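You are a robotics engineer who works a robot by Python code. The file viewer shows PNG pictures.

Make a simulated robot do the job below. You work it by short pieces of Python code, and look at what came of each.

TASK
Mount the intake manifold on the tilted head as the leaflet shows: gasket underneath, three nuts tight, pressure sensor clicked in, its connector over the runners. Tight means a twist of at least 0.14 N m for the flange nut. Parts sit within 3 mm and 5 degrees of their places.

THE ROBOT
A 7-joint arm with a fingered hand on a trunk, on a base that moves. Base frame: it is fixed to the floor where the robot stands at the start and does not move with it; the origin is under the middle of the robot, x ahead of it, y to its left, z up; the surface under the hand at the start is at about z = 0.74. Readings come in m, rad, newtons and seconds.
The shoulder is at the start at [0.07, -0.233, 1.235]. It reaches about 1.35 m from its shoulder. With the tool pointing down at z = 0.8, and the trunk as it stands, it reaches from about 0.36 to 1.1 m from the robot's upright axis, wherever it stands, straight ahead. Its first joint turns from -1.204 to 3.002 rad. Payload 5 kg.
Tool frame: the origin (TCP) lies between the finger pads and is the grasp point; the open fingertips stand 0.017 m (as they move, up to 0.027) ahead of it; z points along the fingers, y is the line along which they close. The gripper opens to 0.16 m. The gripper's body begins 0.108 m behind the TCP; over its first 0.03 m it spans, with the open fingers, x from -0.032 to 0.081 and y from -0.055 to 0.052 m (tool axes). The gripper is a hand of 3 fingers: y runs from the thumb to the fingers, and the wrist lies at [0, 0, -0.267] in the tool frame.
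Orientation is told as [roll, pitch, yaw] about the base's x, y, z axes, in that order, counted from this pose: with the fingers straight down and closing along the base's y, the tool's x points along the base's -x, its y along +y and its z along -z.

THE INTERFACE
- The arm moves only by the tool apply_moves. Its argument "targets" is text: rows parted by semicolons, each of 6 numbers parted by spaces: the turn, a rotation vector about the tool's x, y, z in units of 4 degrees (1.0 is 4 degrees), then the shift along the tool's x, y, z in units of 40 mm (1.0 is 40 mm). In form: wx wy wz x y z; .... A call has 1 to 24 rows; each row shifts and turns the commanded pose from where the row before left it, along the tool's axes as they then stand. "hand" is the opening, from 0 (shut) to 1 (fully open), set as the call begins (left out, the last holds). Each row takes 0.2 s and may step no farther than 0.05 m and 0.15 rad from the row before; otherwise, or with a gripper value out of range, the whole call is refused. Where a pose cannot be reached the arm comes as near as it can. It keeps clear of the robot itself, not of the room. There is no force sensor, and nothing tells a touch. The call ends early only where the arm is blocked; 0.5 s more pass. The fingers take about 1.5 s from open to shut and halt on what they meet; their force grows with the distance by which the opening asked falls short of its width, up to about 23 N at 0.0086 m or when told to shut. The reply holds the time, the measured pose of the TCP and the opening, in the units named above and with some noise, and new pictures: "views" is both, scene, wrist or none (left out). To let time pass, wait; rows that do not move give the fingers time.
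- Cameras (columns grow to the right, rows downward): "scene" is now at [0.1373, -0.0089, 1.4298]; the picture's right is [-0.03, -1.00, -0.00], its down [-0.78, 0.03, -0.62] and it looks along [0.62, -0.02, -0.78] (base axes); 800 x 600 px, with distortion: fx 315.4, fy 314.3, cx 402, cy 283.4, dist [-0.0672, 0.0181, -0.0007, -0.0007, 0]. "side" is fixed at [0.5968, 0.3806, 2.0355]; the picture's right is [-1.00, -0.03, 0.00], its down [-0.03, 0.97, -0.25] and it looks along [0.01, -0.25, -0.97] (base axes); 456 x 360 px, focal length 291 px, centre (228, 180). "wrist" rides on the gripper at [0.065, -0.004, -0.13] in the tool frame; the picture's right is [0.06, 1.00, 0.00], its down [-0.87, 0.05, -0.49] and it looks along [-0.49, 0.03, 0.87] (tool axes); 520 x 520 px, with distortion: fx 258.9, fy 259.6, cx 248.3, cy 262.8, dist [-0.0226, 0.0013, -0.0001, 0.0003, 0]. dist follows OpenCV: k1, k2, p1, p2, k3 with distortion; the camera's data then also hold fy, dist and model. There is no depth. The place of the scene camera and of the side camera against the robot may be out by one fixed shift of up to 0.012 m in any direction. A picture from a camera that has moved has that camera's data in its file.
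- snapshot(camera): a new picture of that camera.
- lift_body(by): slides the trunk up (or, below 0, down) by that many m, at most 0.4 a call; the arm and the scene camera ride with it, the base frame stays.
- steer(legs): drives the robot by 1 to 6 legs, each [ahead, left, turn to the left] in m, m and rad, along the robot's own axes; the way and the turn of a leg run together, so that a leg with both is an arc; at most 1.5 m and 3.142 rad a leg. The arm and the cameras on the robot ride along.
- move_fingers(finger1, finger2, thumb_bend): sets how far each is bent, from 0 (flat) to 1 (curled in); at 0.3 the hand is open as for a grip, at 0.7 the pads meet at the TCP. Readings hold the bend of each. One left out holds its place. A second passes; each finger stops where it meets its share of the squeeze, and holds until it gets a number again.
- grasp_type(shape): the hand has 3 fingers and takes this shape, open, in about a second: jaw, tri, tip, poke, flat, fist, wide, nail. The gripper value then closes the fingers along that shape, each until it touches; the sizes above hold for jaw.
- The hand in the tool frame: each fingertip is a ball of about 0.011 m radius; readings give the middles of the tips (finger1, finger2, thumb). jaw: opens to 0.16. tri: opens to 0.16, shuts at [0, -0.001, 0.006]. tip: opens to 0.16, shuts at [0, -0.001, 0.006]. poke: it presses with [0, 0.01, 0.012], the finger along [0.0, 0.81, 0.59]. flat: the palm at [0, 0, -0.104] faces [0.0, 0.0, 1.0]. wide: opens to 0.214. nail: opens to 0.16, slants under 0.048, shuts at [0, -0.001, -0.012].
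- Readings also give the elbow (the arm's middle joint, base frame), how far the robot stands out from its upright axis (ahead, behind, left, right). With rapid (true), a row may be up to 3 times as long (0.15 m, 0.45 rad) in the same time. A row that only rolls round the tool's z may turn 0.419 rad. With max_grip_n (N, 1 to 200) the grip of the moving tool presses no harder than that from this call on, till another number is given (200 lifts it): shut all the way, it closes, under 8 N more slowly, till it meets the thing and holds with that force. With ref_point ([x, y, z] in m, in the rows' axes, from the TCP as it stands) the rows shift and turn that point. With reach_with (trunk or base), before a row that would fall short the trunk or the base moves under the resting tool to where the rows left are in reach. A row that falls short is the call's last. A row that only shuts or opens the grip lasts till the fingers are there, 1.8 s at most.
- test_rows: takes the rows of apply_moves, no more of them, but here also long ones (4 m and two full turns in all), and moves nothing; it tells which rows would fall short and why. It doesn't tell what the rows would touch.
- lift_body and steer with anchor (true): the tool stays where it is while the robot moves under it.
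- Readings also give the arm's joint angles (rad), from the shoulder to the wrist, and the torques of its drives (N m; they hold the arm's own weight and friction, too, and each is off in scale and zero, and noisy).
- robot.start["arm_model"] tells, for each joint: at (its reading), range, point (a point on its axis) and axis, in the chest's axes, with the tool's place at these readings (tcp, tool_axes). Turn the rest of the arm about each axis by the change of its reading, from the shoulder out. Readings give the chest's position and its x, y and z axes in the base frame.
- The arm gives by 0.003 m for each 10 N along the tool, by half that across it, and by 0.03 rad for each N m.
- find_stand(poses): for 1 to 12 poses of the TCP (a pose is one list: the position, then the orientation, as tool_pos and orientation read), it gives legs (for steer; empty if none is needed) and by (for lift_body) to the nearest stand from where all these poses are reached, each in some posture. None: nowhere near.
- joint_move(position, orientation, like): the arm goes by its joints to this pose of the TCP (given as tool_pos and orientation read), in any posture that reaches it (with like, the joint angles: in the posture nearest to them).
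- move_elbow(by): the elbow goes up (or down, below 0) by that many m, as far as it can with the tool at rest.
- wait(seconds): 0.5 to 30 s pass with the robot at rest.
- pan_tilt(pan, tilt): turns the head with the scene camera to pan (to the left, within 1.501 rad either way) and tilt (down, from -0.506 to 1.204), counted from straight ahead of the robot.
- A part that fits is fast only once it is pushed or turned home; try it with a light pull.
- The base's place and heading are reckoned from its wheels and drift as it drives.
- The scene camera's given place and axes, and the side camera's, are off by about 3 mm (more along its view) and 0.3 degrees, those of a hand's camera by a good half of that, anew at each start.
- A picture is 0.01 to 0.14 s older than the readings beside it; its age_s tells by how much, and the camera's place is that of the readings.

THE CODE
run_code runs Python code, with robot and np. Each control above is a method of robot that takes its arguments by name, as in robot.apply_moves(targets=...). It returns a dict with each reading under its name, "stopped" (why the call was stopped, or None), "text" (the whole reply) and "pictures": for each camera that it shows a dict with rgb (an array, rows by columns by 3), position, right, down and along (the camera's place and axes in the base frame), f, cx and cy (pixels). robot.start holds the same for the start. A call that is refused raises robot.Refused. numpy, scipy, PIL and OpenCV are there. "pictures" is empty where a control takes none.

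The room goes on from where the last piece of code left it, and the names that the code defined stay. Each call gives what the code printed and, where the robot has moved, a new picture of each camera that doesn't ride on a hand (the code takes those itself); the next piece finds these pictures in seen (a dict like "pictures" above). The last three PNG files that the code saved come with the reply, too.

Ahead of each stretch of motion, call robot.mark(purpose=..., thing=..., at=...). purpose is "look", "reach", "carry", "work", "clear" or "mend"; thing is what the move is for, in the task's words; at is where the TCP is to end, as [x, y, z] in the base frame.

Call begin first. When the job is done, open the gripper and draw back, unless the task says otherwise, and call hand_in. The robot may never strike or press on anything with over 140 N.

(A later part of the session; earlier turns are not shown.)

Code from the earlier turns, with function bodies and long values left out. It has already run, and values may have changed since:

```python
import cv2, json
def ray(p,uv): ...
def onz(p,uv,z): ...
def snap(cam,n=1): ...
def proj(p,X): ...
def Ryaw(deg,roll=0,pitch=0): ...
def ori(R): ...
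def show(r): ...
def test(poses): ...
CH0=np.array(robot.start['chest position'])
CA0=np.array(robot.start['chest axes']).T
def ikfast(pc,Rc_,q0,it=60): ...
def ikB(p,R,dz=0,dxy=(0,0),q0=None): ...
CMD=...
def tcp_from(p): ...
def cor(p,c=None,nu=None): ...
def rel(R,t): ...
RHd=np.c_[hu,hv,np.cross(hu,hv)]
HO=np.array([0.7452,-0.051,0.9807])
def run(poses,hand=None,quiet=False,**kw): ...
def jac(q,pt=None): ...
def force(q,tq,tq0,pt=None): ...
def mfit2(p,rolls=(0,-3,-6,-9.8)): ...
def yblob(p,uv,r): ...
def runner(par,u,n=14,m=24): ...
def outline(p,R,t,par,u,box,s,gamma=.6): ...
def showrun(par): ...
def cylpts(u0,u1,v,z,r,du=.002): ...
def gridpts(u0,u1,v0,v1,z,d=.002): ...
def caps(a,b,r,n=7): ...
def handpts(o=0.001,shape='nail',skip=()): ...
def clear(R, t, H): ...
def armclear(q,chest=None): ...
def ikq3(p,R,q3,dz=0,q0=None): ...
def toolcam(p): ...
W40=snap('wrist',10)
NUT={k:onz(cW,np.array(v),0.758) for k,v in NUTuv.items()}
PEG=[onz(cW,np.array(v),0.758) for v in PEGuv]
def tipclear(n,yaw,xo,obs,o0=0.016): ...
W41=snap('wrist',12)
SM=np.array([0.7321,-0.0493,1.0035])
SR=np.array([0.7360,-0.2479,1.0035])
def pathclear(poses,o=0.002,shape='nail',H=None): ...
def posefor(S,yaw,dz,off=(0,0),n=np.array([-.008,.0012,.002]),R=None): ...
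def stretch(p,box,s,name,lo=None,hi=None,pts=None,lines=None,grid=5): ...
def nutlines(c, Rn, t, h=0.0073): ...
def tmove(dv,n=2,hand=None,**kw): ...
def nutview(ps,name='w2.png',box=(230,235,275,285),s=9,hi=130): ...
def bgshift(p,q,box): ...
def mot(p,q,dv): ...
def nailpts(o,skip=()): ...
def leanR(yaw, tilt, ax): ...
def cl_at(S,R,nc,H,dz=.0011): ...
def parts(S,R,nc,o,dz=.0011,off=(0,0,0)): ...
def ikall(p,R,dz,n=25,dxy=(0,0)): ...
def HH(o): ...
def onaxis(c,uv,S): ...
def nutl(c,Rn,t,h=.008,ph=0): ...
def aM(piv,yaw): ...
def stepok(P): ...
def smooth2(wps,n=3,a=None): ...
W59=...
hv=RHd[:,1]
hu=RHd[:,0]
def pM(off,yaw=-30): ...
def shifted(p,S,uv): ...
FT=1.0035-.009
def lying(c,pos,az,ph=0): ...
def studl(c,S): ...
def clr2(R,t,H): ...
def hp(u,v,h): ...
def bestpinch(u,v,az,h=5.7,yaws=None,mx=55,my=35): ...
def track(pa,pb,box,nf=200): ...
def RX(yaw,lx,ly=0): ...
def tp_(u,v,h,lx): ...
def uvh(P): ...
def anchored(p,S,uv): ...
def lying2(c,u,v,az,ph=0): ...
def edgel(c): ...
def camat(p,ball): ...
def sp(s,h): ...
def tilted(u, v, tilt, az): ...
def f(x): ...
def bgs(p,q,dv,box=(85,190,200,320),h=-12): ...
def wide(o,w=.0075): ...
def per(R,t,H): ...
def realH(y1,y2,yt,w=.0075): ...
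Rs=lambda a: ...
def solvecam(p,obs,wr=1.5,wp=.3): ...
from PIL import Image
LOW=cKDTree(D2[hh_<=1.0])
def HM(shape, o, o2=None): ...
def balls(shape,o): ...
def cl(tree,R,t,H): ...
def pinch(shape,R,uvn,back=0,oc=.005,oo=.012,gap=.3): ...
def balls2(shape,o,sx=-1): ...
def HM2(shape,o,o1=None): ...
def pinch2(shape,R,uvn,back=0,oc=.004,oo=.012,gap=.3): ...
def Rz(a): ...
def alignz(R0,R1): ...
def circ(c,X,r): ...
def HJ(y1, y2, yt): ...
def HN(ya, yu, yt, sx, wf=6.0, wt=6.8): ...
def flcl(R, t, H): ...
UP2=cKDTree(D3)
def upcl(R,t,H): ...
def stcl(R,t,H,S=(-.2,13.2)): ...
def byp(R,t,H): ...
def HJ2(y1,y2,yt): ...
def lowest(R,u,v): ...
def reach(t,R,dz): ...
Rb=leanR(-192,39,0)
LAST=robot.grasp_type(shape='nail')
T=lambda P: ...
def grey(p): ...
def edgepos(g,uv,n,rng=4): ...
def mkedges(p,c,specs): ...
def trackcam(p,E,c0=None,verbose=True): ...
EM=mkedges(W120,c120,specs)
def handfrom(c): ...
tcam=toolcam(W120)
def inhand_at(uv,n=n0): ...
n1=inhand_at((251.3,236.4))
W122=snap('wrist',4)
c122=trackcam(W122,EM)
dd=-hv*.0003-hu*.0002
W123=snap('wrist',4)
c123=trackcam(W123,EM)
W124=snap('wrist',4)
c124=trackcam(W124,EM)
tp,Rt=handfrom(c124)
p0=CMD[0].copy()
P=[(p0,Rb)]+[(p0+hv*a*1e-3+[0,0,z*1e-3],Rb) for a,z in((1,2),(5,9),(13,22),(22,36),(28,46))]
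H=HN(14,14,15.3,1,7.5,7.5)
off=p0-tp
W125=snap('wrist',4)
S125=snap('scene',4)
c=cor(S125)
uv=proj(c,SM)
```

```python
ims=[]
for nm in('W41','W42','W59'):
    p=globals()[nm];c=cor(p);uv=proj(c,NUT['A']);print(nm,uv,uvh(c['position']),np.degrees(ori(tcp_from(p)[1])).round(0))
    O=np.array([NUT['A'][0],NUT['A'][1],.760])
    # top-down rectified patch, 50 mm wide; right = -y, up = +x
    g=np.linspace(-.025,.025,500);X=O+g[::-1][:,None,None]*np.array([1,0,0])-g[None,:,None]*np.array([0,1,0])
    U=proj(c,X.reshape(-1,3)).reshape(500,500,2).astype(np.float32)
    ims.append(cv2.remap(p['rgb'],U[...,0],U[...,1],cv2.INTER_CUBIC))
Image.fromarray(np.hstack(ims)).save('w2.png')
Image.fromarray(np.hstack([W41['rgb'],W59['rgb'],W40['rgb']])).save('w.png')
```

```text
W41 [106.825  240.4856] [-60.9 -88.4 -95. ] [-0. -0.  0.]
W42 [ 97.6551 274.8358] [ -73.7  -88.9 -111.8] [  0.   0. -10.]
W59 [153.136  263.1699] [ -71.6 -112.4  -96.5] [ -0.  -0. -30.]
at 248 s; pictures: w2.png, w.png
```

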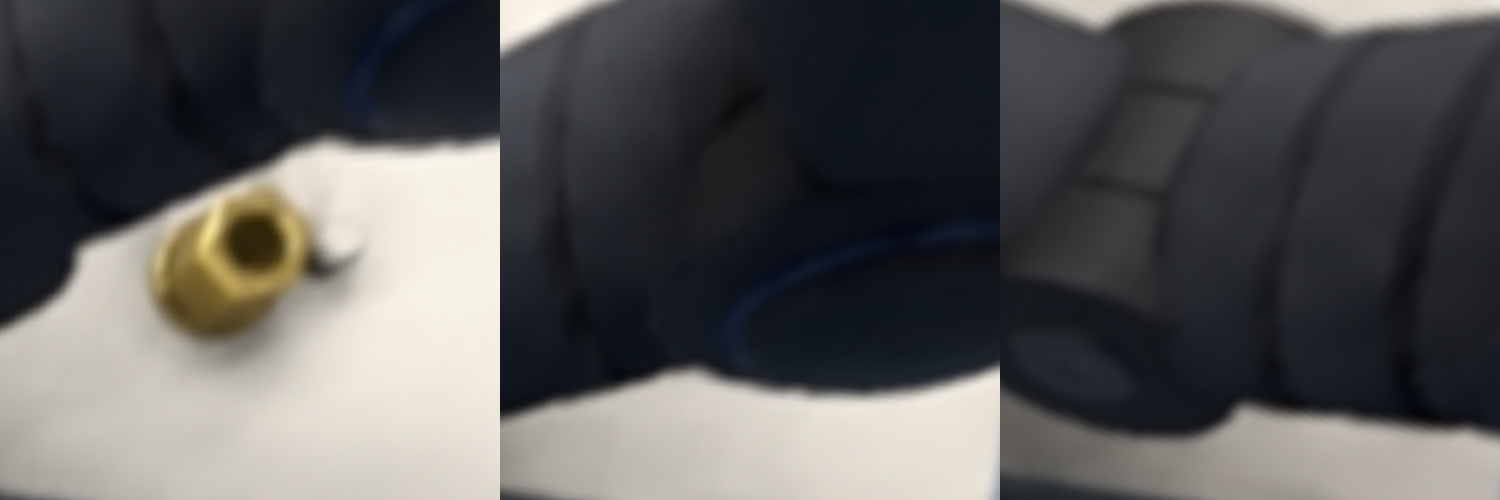

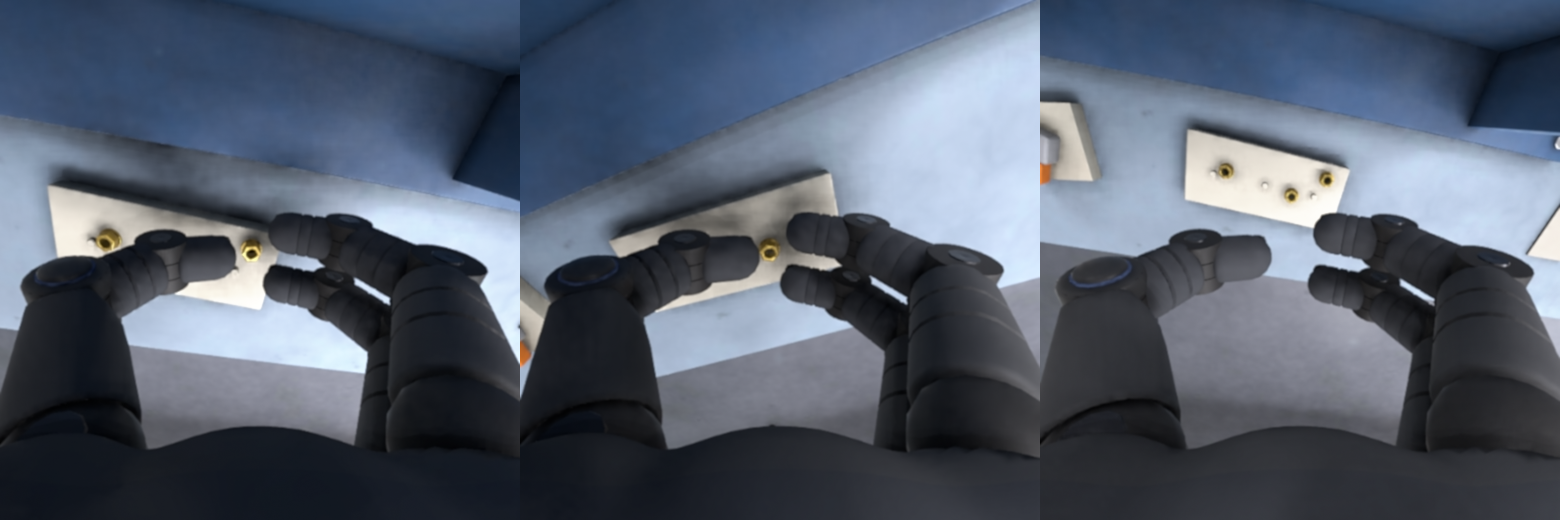

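```python
c=cor(W40)
for uv in((20,62),(230,108),(430,150)): print('blue foot',onz(c,np.array(uv,float),.74).round(3),uvh(onz(c,np.array(uv,float),.74)))
GT=np.array([-7.5,.5,-7.0])*1e-3
NA=np.array([0.910,-0.080,0.7623])
RA=Ryaw(105);tA=NA-RA@GT;print(tA)
qn=np.array(LAST['joint angles'])
def follow(P,dz,q=None,show_=False):
    q=qn.copy() if q is None else q.copy();out=[]
    for p,R in P:
        q,e=ikfast(CA0.T@(p-CH0-[0,0,dz]),CA0.T@R,q);out.append((q.copy(),float(np.linalg.norm(e)),armclear(q,CH0+[0,0,dz])))
    return out
for dz in(.04,.12,.2,.28):
    q,e,m,pts=ikB(tA,RA,dz);print(dz,q.round(2),round(float(np.linalg.norm(e)),3),round(m,2),round(armclear(q,CH0+[0,0,dz]),3),pts[3].round(2),pts[4].round(2))
# right stud
for yaw in(90,94,98,102,106):
  for lean in(0,4,8):
    R=leanR(yaw,-lean,0);t=SR+[0,0,-.002]-R@np.array([-7.5,.5,1.5])*1e-3
    H=HN(13,13,14,-1,7.5,7.5);d,_=UP2.query((H[:,:3]@R.T+t-HO)@RHd);d=(d-H[:,3])*1e3
    print(yaw,lean,{k:round(float(d[H[:,4]==k].min()),1) for k in(0,2,3,4,5)},round(float((H[:,:3]@R.T+t)[:,2].__sub__(H[:,3]).min()-FT)*1e3,1))
```

```text
blue foot [ 0.838 -0.211  0.74 ] [ 148.8 -110.2 -254.9]
blue foot [ 0.861 -0.046  0.74 ] [ -17.7 -114.4 -254.9]
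blue foot [0.881 0.132 0.74 ] [-197.4 -114.5 -254.9]
[ 0.9124 -0.0871  0.7553]
0.04 [ 1.62  0.27 -2.06  1.21 -1.13  0.2  -0.86] 0.0 0.33 0.055 [ 0.62 -0.35  1.28] [ 0.9  -0.08  1.11]
0.12 [ 1.49  0.26 -2.01  1.11 -1.12  0.13 -0.93] 0.0 0.35 0.061 [ 0.62 -0.34  1.29] [ 0.9  -0.08  1.12]
0.2 [ 1.36  0.22 -1.96  0.97 -1.1   0.07 -1.02] 0.0 0.37 0.064 [ 0.61 -0.32  1.31] [ 0.91 -0.08  1.12]
0.28 [ 1.24  0.16 -1.91  0.78 -1.07  0.03 -1.14] 0.0 0.4 0.066 [ 0.6  -0.29  1.32] [ 0.91 -0.08  1.12]
90 0 {0: 0.5, 2: 20.7, 3: 1.5, 4: 2.4, 5: 9.1} 9.2
90 4 {0: 1.4, 2: 21.6, 3: 2.5, 4: 7.1, 5: 13.7} 7.3
90 8 {0: 2.4, 2: 22.5, 3: 3.6, 4: 11.8, 5: 19.3} 5.2
94 0 {0: 1.4, 2: 20.1, 3: 2.8, 4: -1.4, 5: 8.3} 9.2
94 4 {0: 2.3, 2: 21.1, 3: 3.8, 4: 3.3, 5: 12.5} 7.3
94 8 {0: 3.3, 2: 22.0, 3: 4.9, 4: 8.0, 5: 17.8} 5.2
98 0 {0: 2.4, 2: 19.5, 3: 4.1, 4: -5.2, 5: 7.5} 9.2
98 4 {0: 3.3, 2: 20.4, 3: 5.1, 4: -0.5, 5: 11.4} 7.3
98 8 {0: 4.2, 2: 21.4, 3: 6.1, 4: 4.2, 5: 16.3} 5.2
102 0 {0: 3.4, 2: 18.8, 3: 5.4, 4: -9.0, 5: 6.8} 9.2
102 4 {0: 4.3, 2: 19.7, 3: 6.4, 4: -4.3, 5: 10.3} 7.3
102 8 {0: 5.2, 2: 20.7, 3: 7.3, 4: 0.4, 5: 14.8} 5.2
106 0 {0: 4.4, 2: 18.0, 3: 6.7, 4: -12.3, 5: 6.2} 9.2
106 4 {0: 5.2, 2: 19.0, 3: 7.6, 4: -8.0, 5: 9.2} 7.3
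106 8 {0: 6.1, 2: 20.0, 3: 8.6, 4: -3.3, 5: 13.4} 5.2
at 248 s; pictures: none, as the robot has not moved
```

```python
RA=leanR(104,-5,0);RR=leanR(94,-5,0)
CMa=np.array([-7.5,.5,-.8])*1e-3
tA=NA+[0,0,-.0035]-RA@CMa
hovA=tA+[0,0,.018]+RA[:,0]*.008
robot.mark(purpose='reach',thing='nut for the right stud',at=hovA.tolist())
pos0=np.array(LAST['tool_pos'])
LAST=robot.lift_body(by=.28);print(LAST['text'])
CMD[0]=CMD[0]+np.array([0,0,.28]);show(LAST)
qn=np.array(LAST['joint angles'])
P=smooth2([(np.array([.87,-.075,1.23]),leanR(125,10,0)),(np.array([.935,-.09,1.08]),RA),(np.array([.93,-.093,.87]),RA),(hovA,RA)],12)
F=follow(P,.2);H=HN(17,17,18,-1,7.5,7.5)
print(len(P));print([(round(f[2],3),round(f[1],3),upcl(R,p,H)[0]) for f,(p,R) in zip(F,P)]);print(F[-1][0].round(2))
r=test(P)
```

```text
clock: 251.6
tool_pos: [0.7013, -0.0429, 1.3256]
orientation: [-0.005, 0.686, 2.927]
width: 0.0069
shape: nail
bend: [0.73, 0.73, 0.6]
fingertips: [[0.0149, 0.0137, -0.0113], [-0.0147, 0.0134, -0.011], [-0.0001, -0.0149, -0.0141]]
joint angles: [2.498, 0.223, -2.168, 2.257, -1.121, -0.084, -1.044]
joint torques: [36.15, 3.65, 10.71, -8.45, -1.19, -0.73, 0.11]
elbow: [0.4177, -0.3281, 1.8652]
trunk travel left (down, up): [-0.826, 0.114]
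robot x, y, heading: [0.0009, 0.0009, 0.001]
stands out: [0.719, 0.28, 0.28, 0.429]
chest position: [0.0052, -0.003, 1.4342]
chest axes: [[1.0, 0.0, -0.0038], [0.0, 1.0, 0.0023], [0.0038, -0.0023, 1.0]]
head pan, tilt: [-0.033, 0.899]
t 251.6 pos [0.7013, -0.0429, 1.3256] ori [ -0.29  39.3  167.7 ] w 0.0069 stopped None
  err mm [ 3.6 -0.8 -3.8] deg [ 0.15 -0.34 -0.11] q [2.498, 0.223, -2.168, 2.257, -1.121, -0.084, -1.044]
  tips [[0.0149, 0.0137, -0.0113], [-0.0147, 0.0134, -0.011], [-0.0001, -0.0149, -0.0141]] tq [36.15, 3.65, 10.71, -8.45, -1.19, -0.73, 0.11]
21
[(np.float64(0.442), 0.0, 233.0), (np.float64(0.437), 0.0, 227.9), (np.float64(0.427), 0.0, 218.7), (np.float64(0.412), 0.0, 204.0), (np.float64(0.395), 0.0, 188.0), (np.float64(0.378), 0.0, 171.4), (np.float64(0.361), 0.0, 155.5), (np.float64(0.346), 0.0, 141.5), (np.float64(0.33), 0.0, 127.5), (np.float64(0.304), 0.0, 105.4), (np.float64(0.274), 0.0, 86.8), (np.float64(0.243), 0.0, 73.3), (np.float64(0.212), 0.0, 55.0), (np.float64(0.184), 0.0, 52.0), (np.float64(0.157), 0.0, 66.4), (np.float64(0.137), 0.0, 72.4), (np.float64(0.128), 0.0, 75.7), (np.float64(0.124), 0.0, 84.1), (np.float64(0.103), 0.0, 79.3), (np.float64(0.088), 0.0, 77.8), (np.float64(0.083), 0.0, 77.9)]
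[ 1.37  0.28 -1.91  1.   -1.09  0.12 -1.04]
every row is in reach
fingertips at the last pose, as now bent (base frame): [[0.91, -0.113, 0.783], [0.902, -0.084, 0.787], [0.934, -0.092, 0.788]]
at 252 s; pictures: scene, side
```

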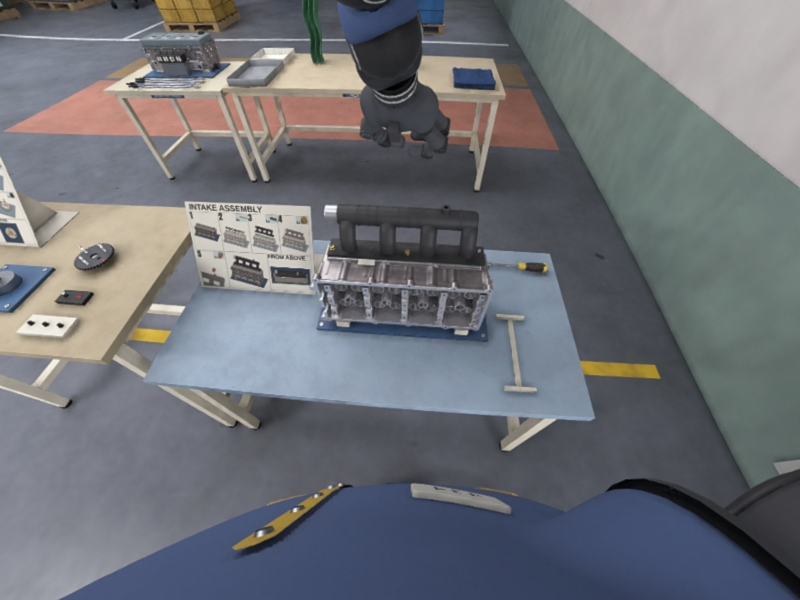

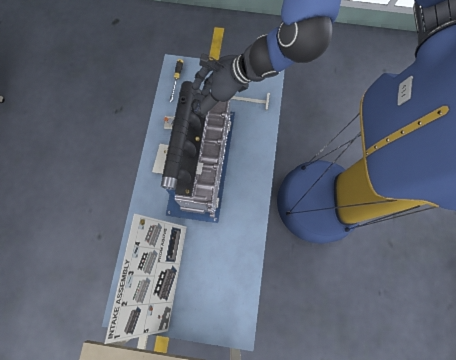

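```python
S126=snap('scene',6);D126=snap('side',6);W126=snap('wrist',3)
r=run(P,hand=.011/.16,max_grip_n=200)
print(armclear(r['joint angles']))
W127=snap('wrist',4);c=cor(W127);print(proj(c,NUT['A']+[0,0,.004]))
Image.fromarray(W127['rgb']).resize((1040,1040),Image.LANCZOS).save('w.png')
stretch(W127,(205,215,295,305),10,'w2.png',lo=10,hi=250)
```

```text
t 256.3 pos [0.9195, -0.0928, 0.7726] ori [ -0.06  -4.93 104.28] w 0.0108 stopped None
  err mm [ 5.3  2.  -2.1] deg [-0.06 -0.07  0.27] q [1.497, 0.229, -2.199, 1.073, -0.899, 0.283, -0.867]
  tips [[0.0151, 0.0157, -0.0113], [-0.0149, 0.016, -0.0115], [-0.0003, -0.0179, -0.0135]] tq [60.31, 1.28, 13.93, -3.73, 0.34, 0.32, 0.03]
0.08693294960219533
[257.385 258.515]
at 256 s; pictures: scene, side, w.png, w2.png
```

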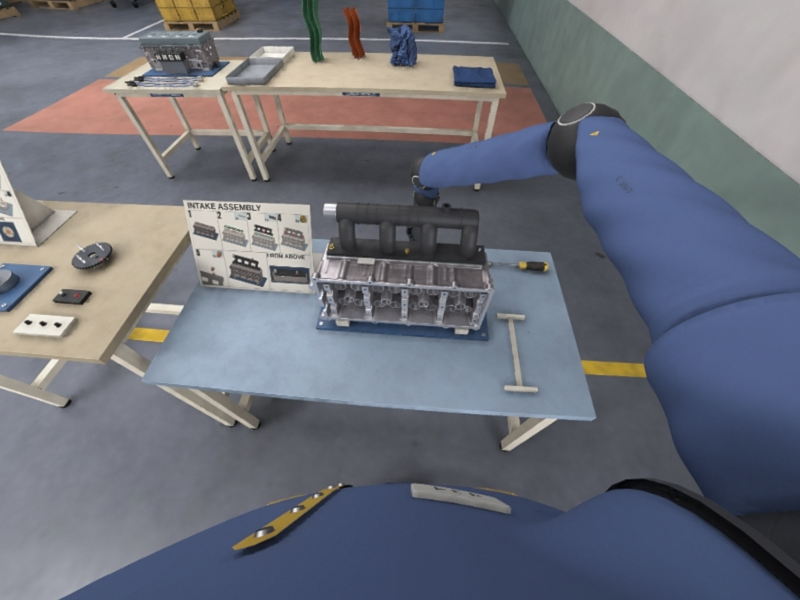

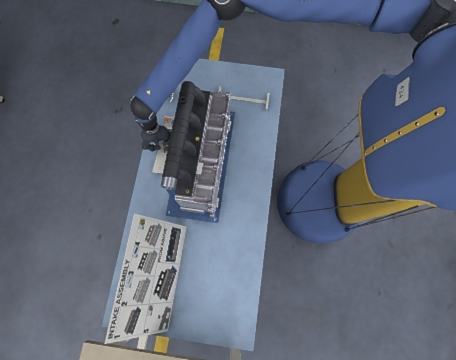

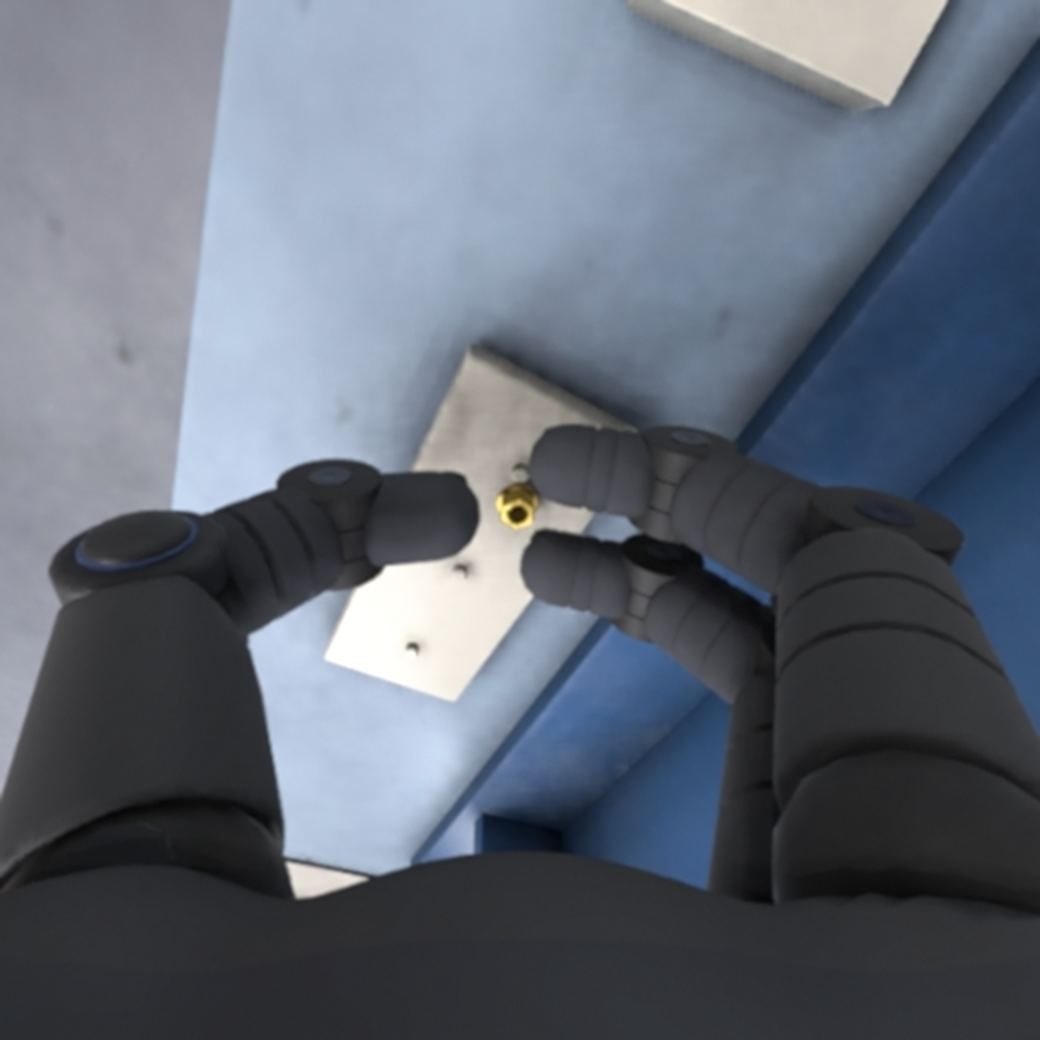

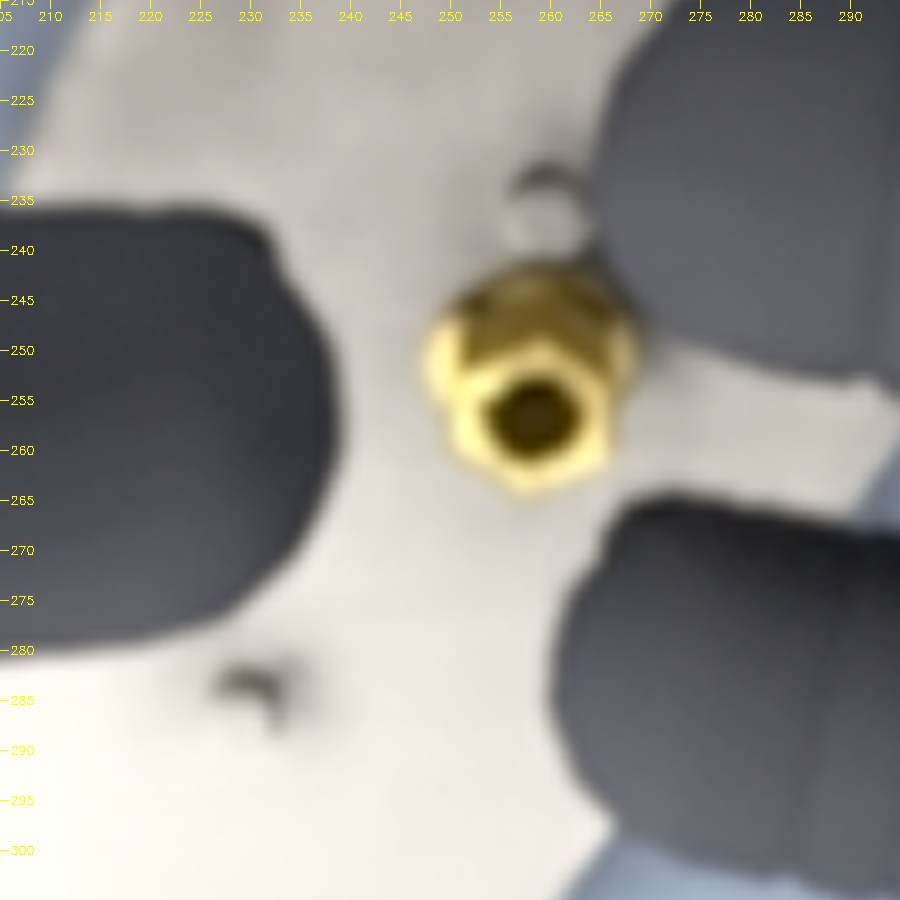

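```python
c=cor(W127);tp,Rt=tcp_from(W127);print(tp,CMD[0]-tp)
c41=cor(W41)
stretch(W41,(85,220,130,265),16,'w2.png',lo=10,hi=250)
for z in(.761,.762,.763):
    X=onz(c,np.array([258.3,256.7]),z);print(X.round(4),(Rt.T@(X-tp)*1e3).round(1),proj(c41,X).round(1),np.linalg.norm(X-c['position']))
# earlier good picks: where did the tray lie in the camera frame
for nm,uv in(('W60',(250,265.5)),('W61',(251,264.5)),('W43',(250,266))):
    p=globals()[nm];print(nm,tcp_from(p)[0].round(4))
PG=onz(c,np.array([259.5,237.3]),.758);print('peg',(Rt.T@(PG-tp)*1e3).round(1))
```

```text
[ 0.9199 -0.0944  0.7729] [-0.0057 -0.0004  0.0018]
[ 0.91   -0.0832  0.761 ] [-12.3   6.8  13. ] [102.9 242. ] 0.16305151894589381
[ 0.9103 -0.0838  0.762 ] [-11.7   6.7  11.9] [101.1 243. ] 0.1618581258760837
[ 0.9105 -0.0844  0.763 ] [-11.1   6.6  10.9] [ 99.3 244.1] 0.16066473280627358
W60 [ 0.9233 -0.0217  0.7536]
W61 [ 0.9237 -0.0213  0.7538]
W43 [0.904  0.0068 0.7551]
peg [ 0.1  6.6 14.9]
at 256 s; pictures: w2.png
```

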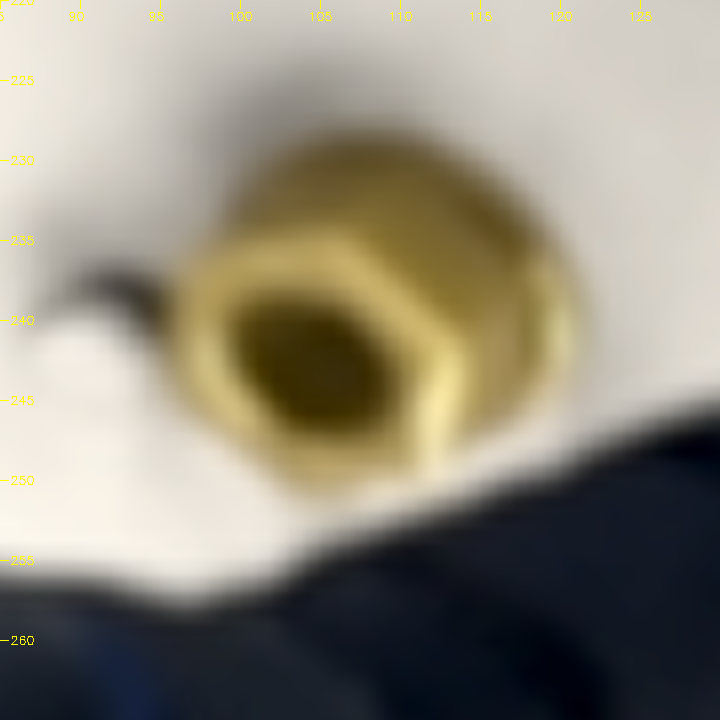

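```python
XA=onz(c,np.array([258.3,256.7]),.7606)
CMa=np.array([-8.1,.5,-.8])*1e-3
d=XA+[0,0,-.0036]-(tp+Rt@CMa);print(d*1e3)
p0=CMD[0].copy()
r=run([(p0+d*np.array([a,a,b]),RA) for a,b in((.45,.15),(.9,.4),(1,.7),(1,.92),(1,1))])
W128=snap('wrist',4);tp,Rt=tcp_from(W128);print(tp)
nT=CMa+RA.T@np.array([0,0,.0036]);print(nT*1e3,proj(tcam,nT))
stretch(W128,(220,225,285,290),13,'w2.png',lo=10,hi=250,pts=[proj(tcam,nT)])
```

```text
[ -7.4534   3.8517 -17.3856]
t 257.8 pos [0.9118, -0.0904, 0.756] ori [ -0.06  -4.93 104.28] w 0.0108 stopped None
  err mm [ 5.   0.5 -1.3] deg [-0.06 -0.07  0.27] q [1.477, 0.227, -2.197, 1.075, -0.888, 0.265, -0.862]
  tips [[0.0151, 0.0157, -0.0113], [-0.0149, 0.016, -0.0115], [-0.0003, -0.0179, -0.0135]] tq [60.33, 0.91, 13.87, -3.23, 0.29, 0.25, 0.13]
[ 0.912  -0.0913  0.7569]
[-8.4138  0.5    -4.3863] [248.7465 264.669 ]
at 258 s; pictures: scene, side, w2.png
```

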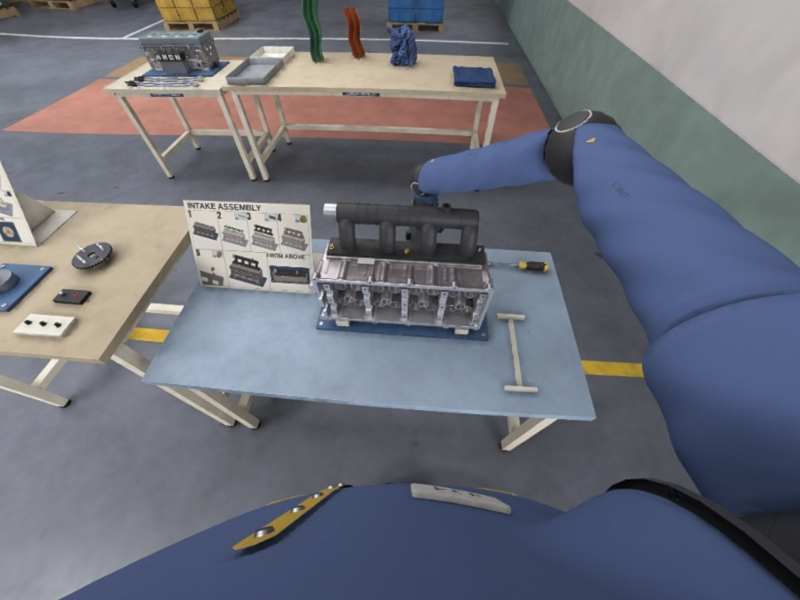

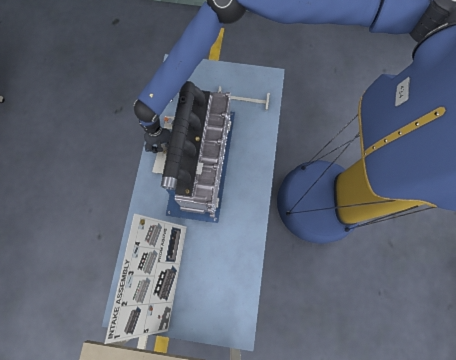

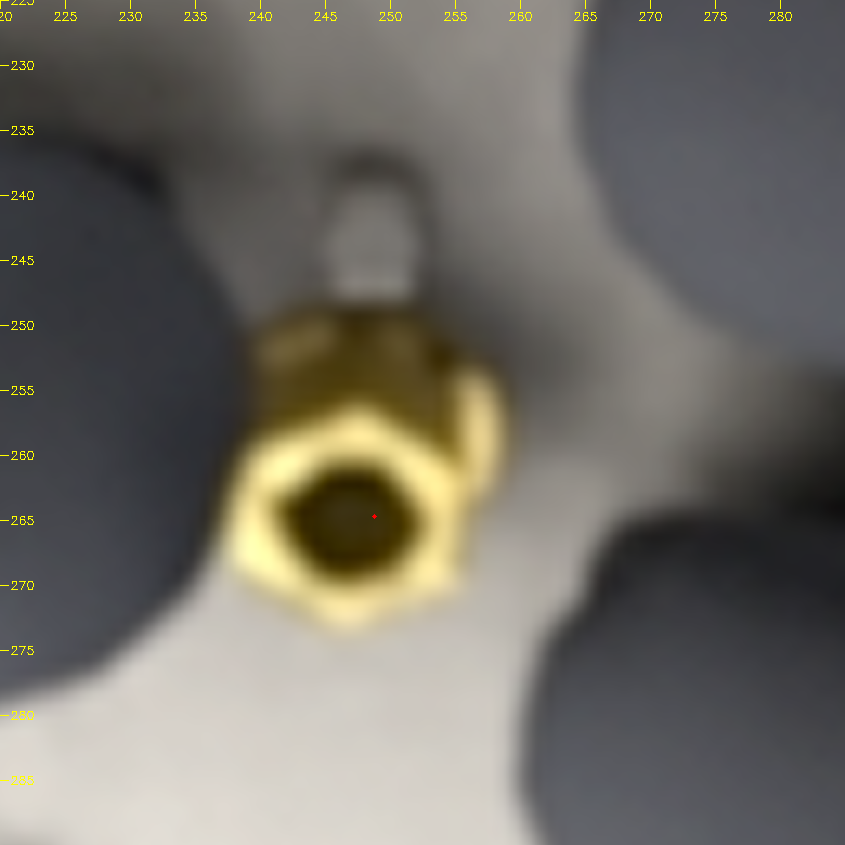

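```python
r=tmove([-.5,-.8,.9],n=1,quiet=True)
r=run([(CMD[0].copy(),RA)],hand=0,max_grip_n=4)
W129=snap('wrist',4);print(tcp_from(W129)[0])
tips=np.array(r['fingertips']);gap=tips[1,1]-tips[2,1];print('gap',gap)
if gap>.0225:
    p0=CMD[0].copy()
    robot.mark(purpose='carry',thing='nut for the right stud',at=(p0+[0,0,.017]).tolist())
    r=run([(p0+[0,0,z*1e-3],RA) for z in(3,9,17)])
W130=snap('wrist',4)
Image.fromarray(np.hstack([stretch(p,(228,235,275,285),16,None,lo=10,hi=250) for p in(W129,W130)])).save('w2.png')
```

```text
t 260.2 pos [0.9128, -0.0897, 0.7569] ori [ -0.11  -4.93 104.28] w 0.0014 stopped None
  err mm [5.4 0.5 0.5] deg [-0.04 -0.13  0.27] q [1.477, 0.225, -2.197, 1.07, -0.888, 0.267, -0.864]
  tips [[0.0152, 0.0085, -0.0118], [-0.015, 0.0122, -0.0112], [0.0003, -0.0125, -0.0128]] tq [60.2, 1.34, 13.66, -2.75, 0.21, 0.22, 0.1]
[ 0.9148 -0.0892  0.7553]
gap 0.0247
t 261.2 pos [0.9128, -0.0881, 0.7735] ori [ -0.11  -4.81 104.28] w 0.0005 stopped None
  err mm [5.4 2.1 0.1] deg [-0.15 -0.16  0.27] q [1.497, 0.236, -2.189, 1.098, -0.902, 0.264, -0.857]
  tips [[0.0142, 0.0079, -0.0127], [-0.015, 0.0122, -0.0112], [0.0003, -0.0125, -0.0128]] tq [59.41, 0.25, 13.97, -3.9, 0.28, 0.3, 0.09]
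at 261 s; pictures: scene, side, w2.png
```

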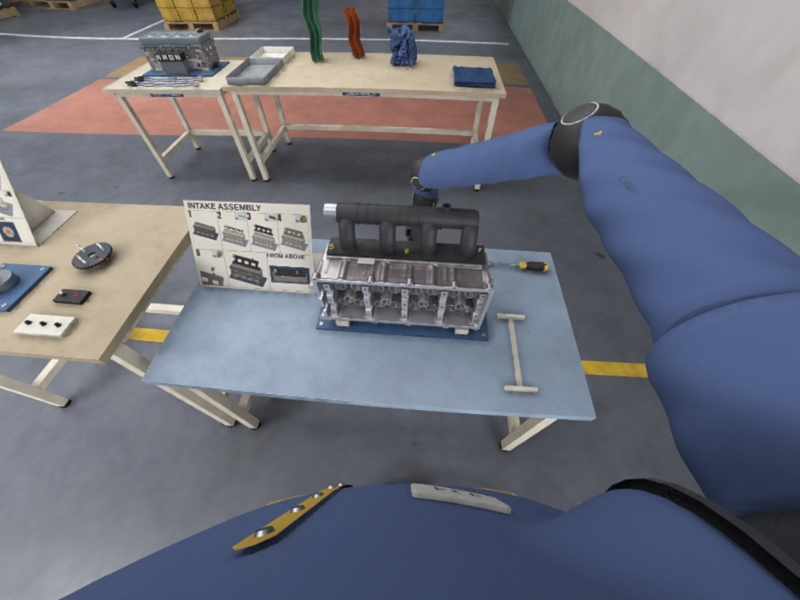

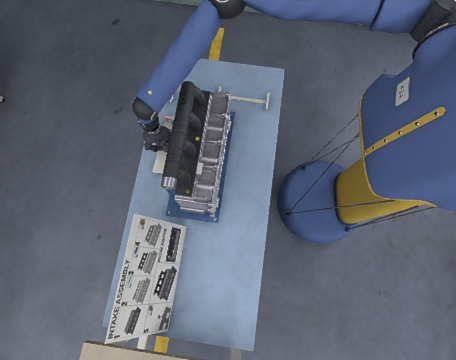

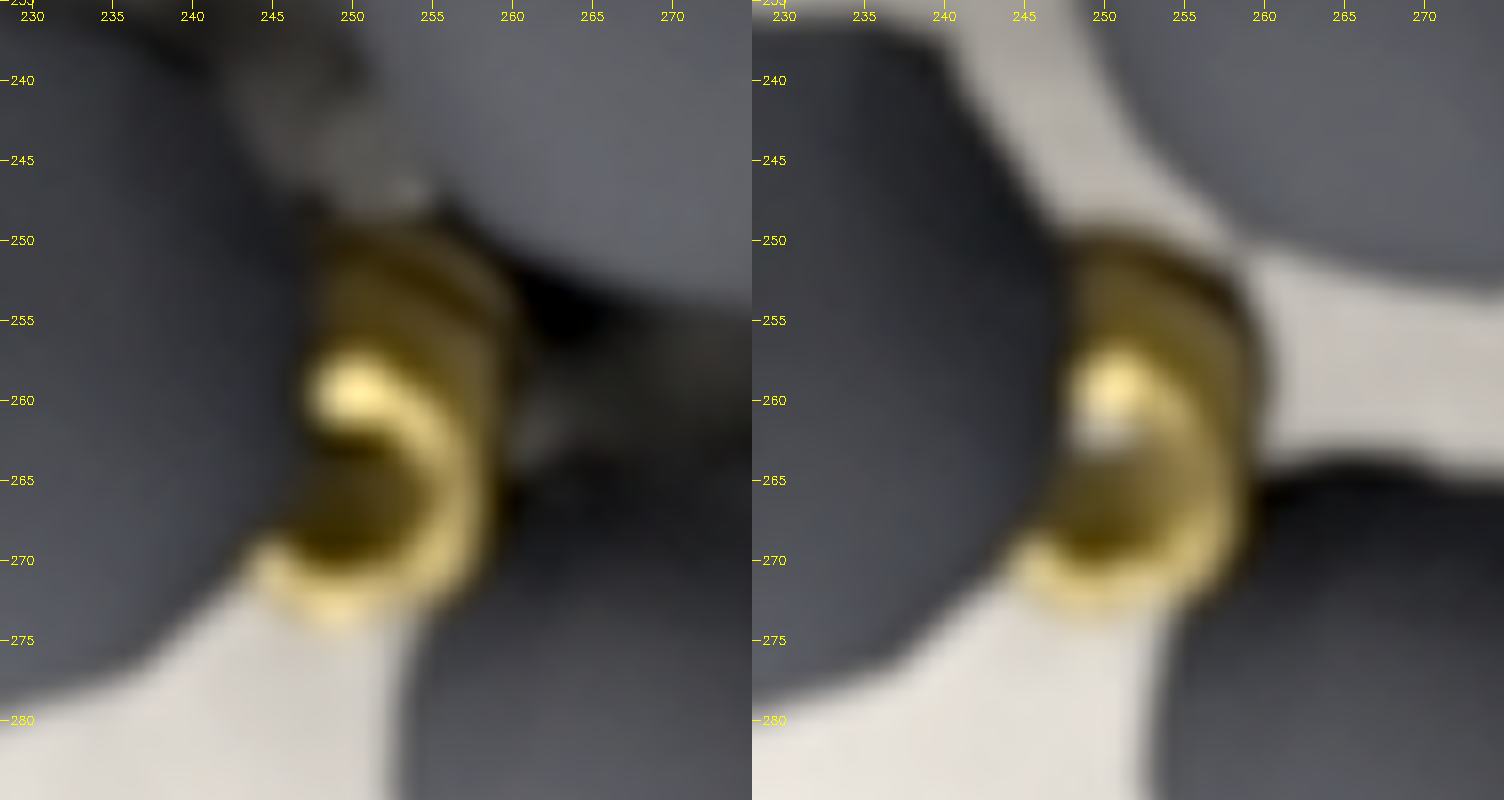

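```python
d_=ray(tcam,np.array([250.4,258.2])).ravel();nR=tcam['position']+d_*(.0037-tcam['position'][2])/d_[2];print(nR*1e3)
OFF4=np.array([-.004,0,.003])
hovR=SR+hu*.026+hv*.002+[0,0,.013]-RR@nR+OFF4
qn=np.array(LAST['joint angles'])
P=smooth2([(np.array([.922,-.125,.86]),RA),(np.array([.895,-.285,1.00]),RR),(np.array([.80,-.305,1.04]),RR),(hovR,RR)],10)
F=follow(P,.2);H=HN(8,12.2,12.5,1,7.5,7.5)
print(len(P));print([(round(float(f[2]),3),round(f[1],3),upcl(R,p-OFF4,H)[0],round(float(cl(LOW,R,p-OFF4,H)[0]))) for f,(p,R) in zip(F,P)]);print(F[-1][0].round(2))
r=test(P)
if 'every row is in reach' in r['text'] and min(f[2] for f in F)>.06 and min(upcl(R,p-OFF4,H)[0] for p,R in P)>15:
    robot.mark(purpose='carry',thing='nut for the right stud',at=hovR.tolist())
    r=run(P)
    W131=snap('wrist',4);c=cor(W131);print(proj(c,SR))
    Image.fromarray(W131['rgb']).resize((1040,1040),Image.LANCZOS).save('w.png')
    stretch(W131,(222,240,278,300),15,'w2.png',lo=10,hi=200)
```

```text
[-8.6152  1.4941  3.7   ]
15
[(0.083, 0.0, 75.8, 97), (0.098, 0.0, 77.5, 96), (0.118, 0.0, 83.4, 99), (0.123, 0.0, 79.7, 103), (0.126, 0.0, 72.8, 95), (0.134, 0.0, 71.3, 86), (0.144, 0.0, 69.6, 83), (0.158, 0.0, 58.8, 85), (0.171, 0.0, 52.7, 89), (0.175, 0.0, 41.8, 81), (0.174, 0.0, 42.8, 64), (0.167, 0.0, 42.1, 52), (0.157, 0.0, 37.4, 39), (0.149, 0.0, 31.8, 31), (0.146, 0.0, 29.6, 27)]
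[ 1.83  0.82 -2.07  1.87 -1.16  0.13 -0.62]
every row is in reach
fingertips at the last pose, as now bent (base frame): [[0.726, -0.299, 1.032], [0.72, -0.269, 1.033], [0.746, -0.283, 1.033]]
t 264.7 pos [0.7314, -0.283, 1.0213] ori [-0.23 -5.1  94.31] w 0.0002 stopped None
  err mm [ 2.2 -0.7 -1.1] deg [ 0.12 -0.22  0.29] q [1.895, 0.796, -2.157, 1.885, -1.096, 0.15, -0.593]
  tips [[0.0142, 0.0079, -0.0127], [-0.015, 0.0122, -0.0112], [0.0003, -0.0125, -0.0128]] tq [45.14, -7.16, 18.22, -1.86, 0.45, 0.3, 0.08]
[238.4256 277.1644]
at 265 s; pictures: scene, side, w.png, w2.png
```

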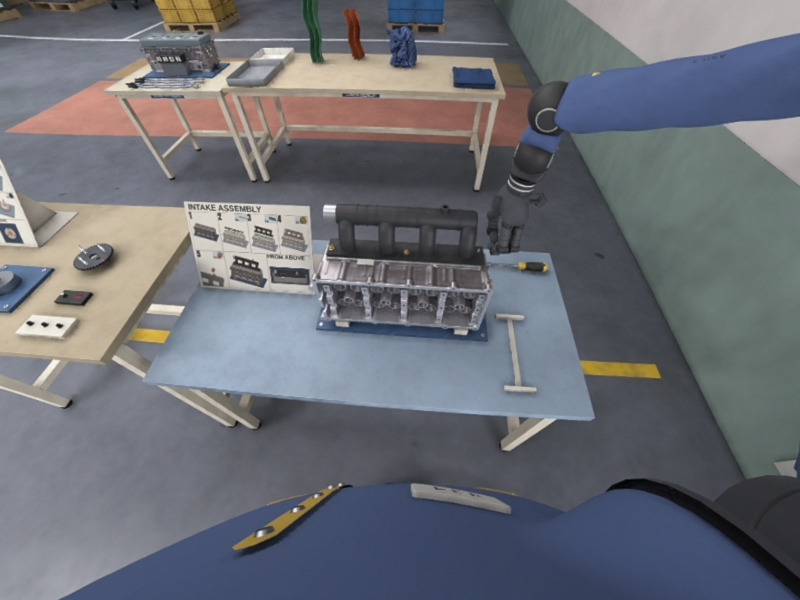

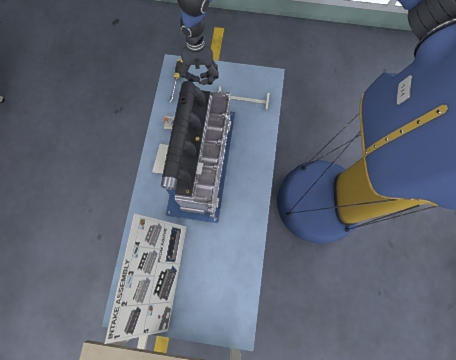

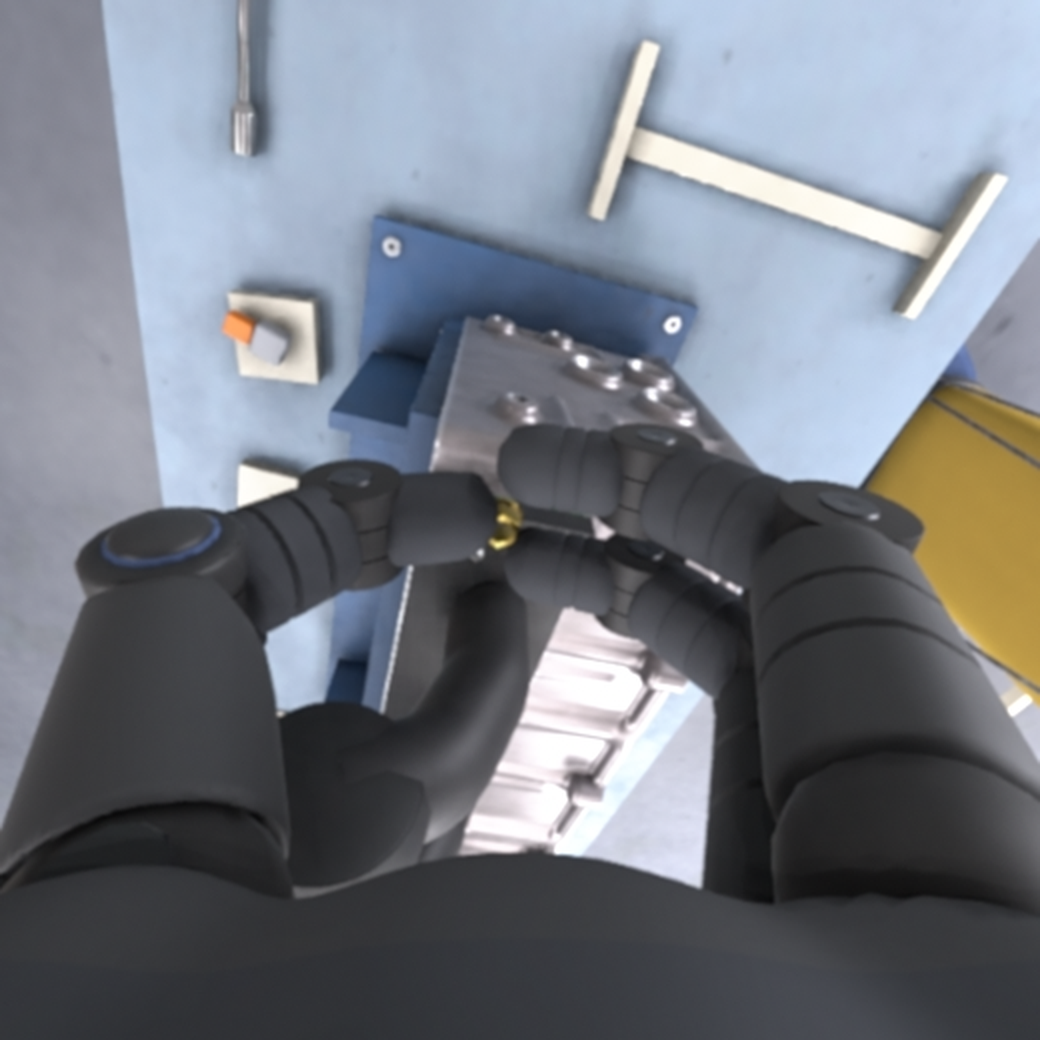

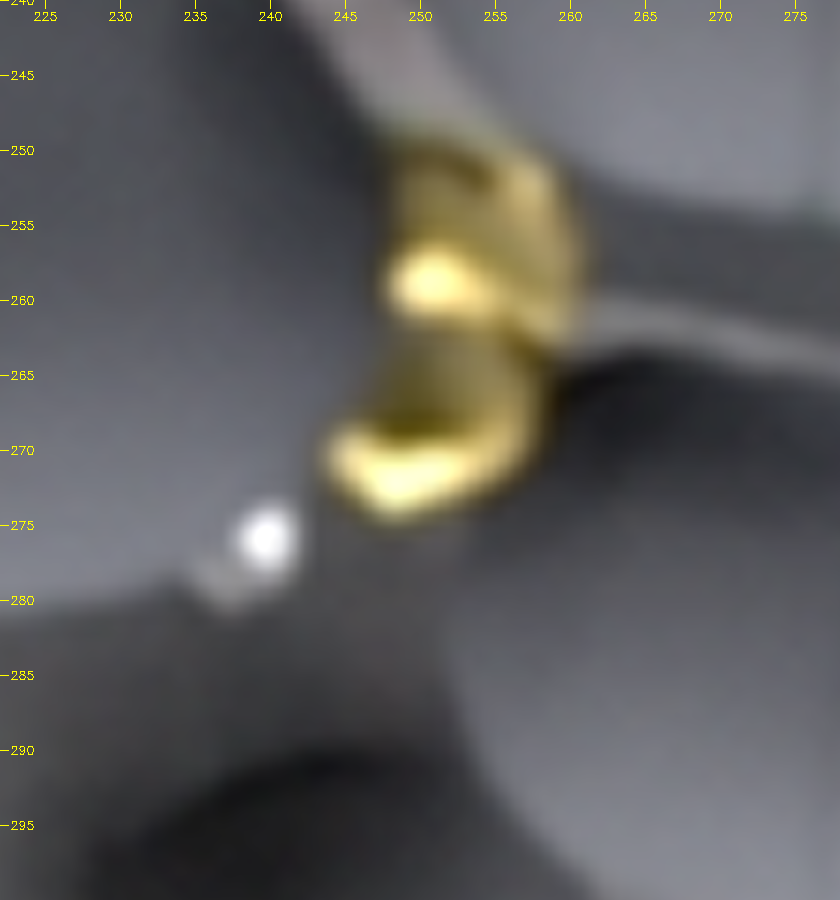

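```python
c131,tp,Rt=anchored(W131,SR,(237.7,277.1));print('off',((CMD[0]-tp)*1e3).round(1),tcp_from(W131)[0])
offz=np.mean([CMD[0][2]-tp[2],CMD[0][2]-LAST['tool_pos'][2]]);OFF4=CMD[0]-tp;OFF4[2]=offz;print(OFF4)
losR=RR@(tcam['position']-nR);losR/=losR[2];print(losR)
g=SR+losR*.0035-RR[:,1]*.0095-RR@nR
H=HN(8,12.2,12.5,1,7.5,7.5)
print(upcl(RR,g,H),upcl(RR,SR-RR@nR-[0,0,.004],H),flcl(RR,SR-RR@nR-[0,0,.004],H))
g=g+OFF4;p0=CMD[0].copy();d=g-p0;print(d*1e3)
r=run([(p0+d*np.array([a,a,b]),RR) for a,b in((.2,.1),(.55,.4),(.85,.75),(1,1))])
W132=snap('wrist',4);c=cor(W132);print(proj(c,SR),tcp_from(W132)[0],CMD[0])
Image.fromarray(W132['rgb']).resize((1040,1040),Image.LANCZOS).save('w.png')
stretch(W132,(232,235,288,285),16,'w2.png',lo=10,hi=200)
```

```text
off [-3.6  0.8  1.4] [ 0.7333 -0.2831  1.0211]
[-0.0036  0.0008  0.0012]
[ 0.0894 -0.656   1.    ]
(5.6, 6) (3.6, 1) (6.5, 0)
[ 15.0604  24.7784 -11.2538]
t 265.7 pos [0.7483, -0.2581, 1.0088] ori [-0.17 -5.27 94.37] w 0.0002 stopped None
  err mm [ 4.  -0.6 -2.4] deg [ 0.28 -0.15  0.35] q [1.861, 0.744, -2.14, 1.841, -1.084, 0.15, -0.578]
  tips [[0.0142, 0.0079, -0.0127], [-0.015, 0.0122, -0.0112], [0.0003, -0.0125, -0.0128]] tq [48.08, -3.71, 18.39, -1.0, 0.41, 0.19, 0.09]
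[269.7385 262.3788] [ 0.7507 -0.2603  1.01  ] [ 0.7443 -0.2575  1.0112]
at 266 s; pictures: scene, side, w.png, w2.png
```

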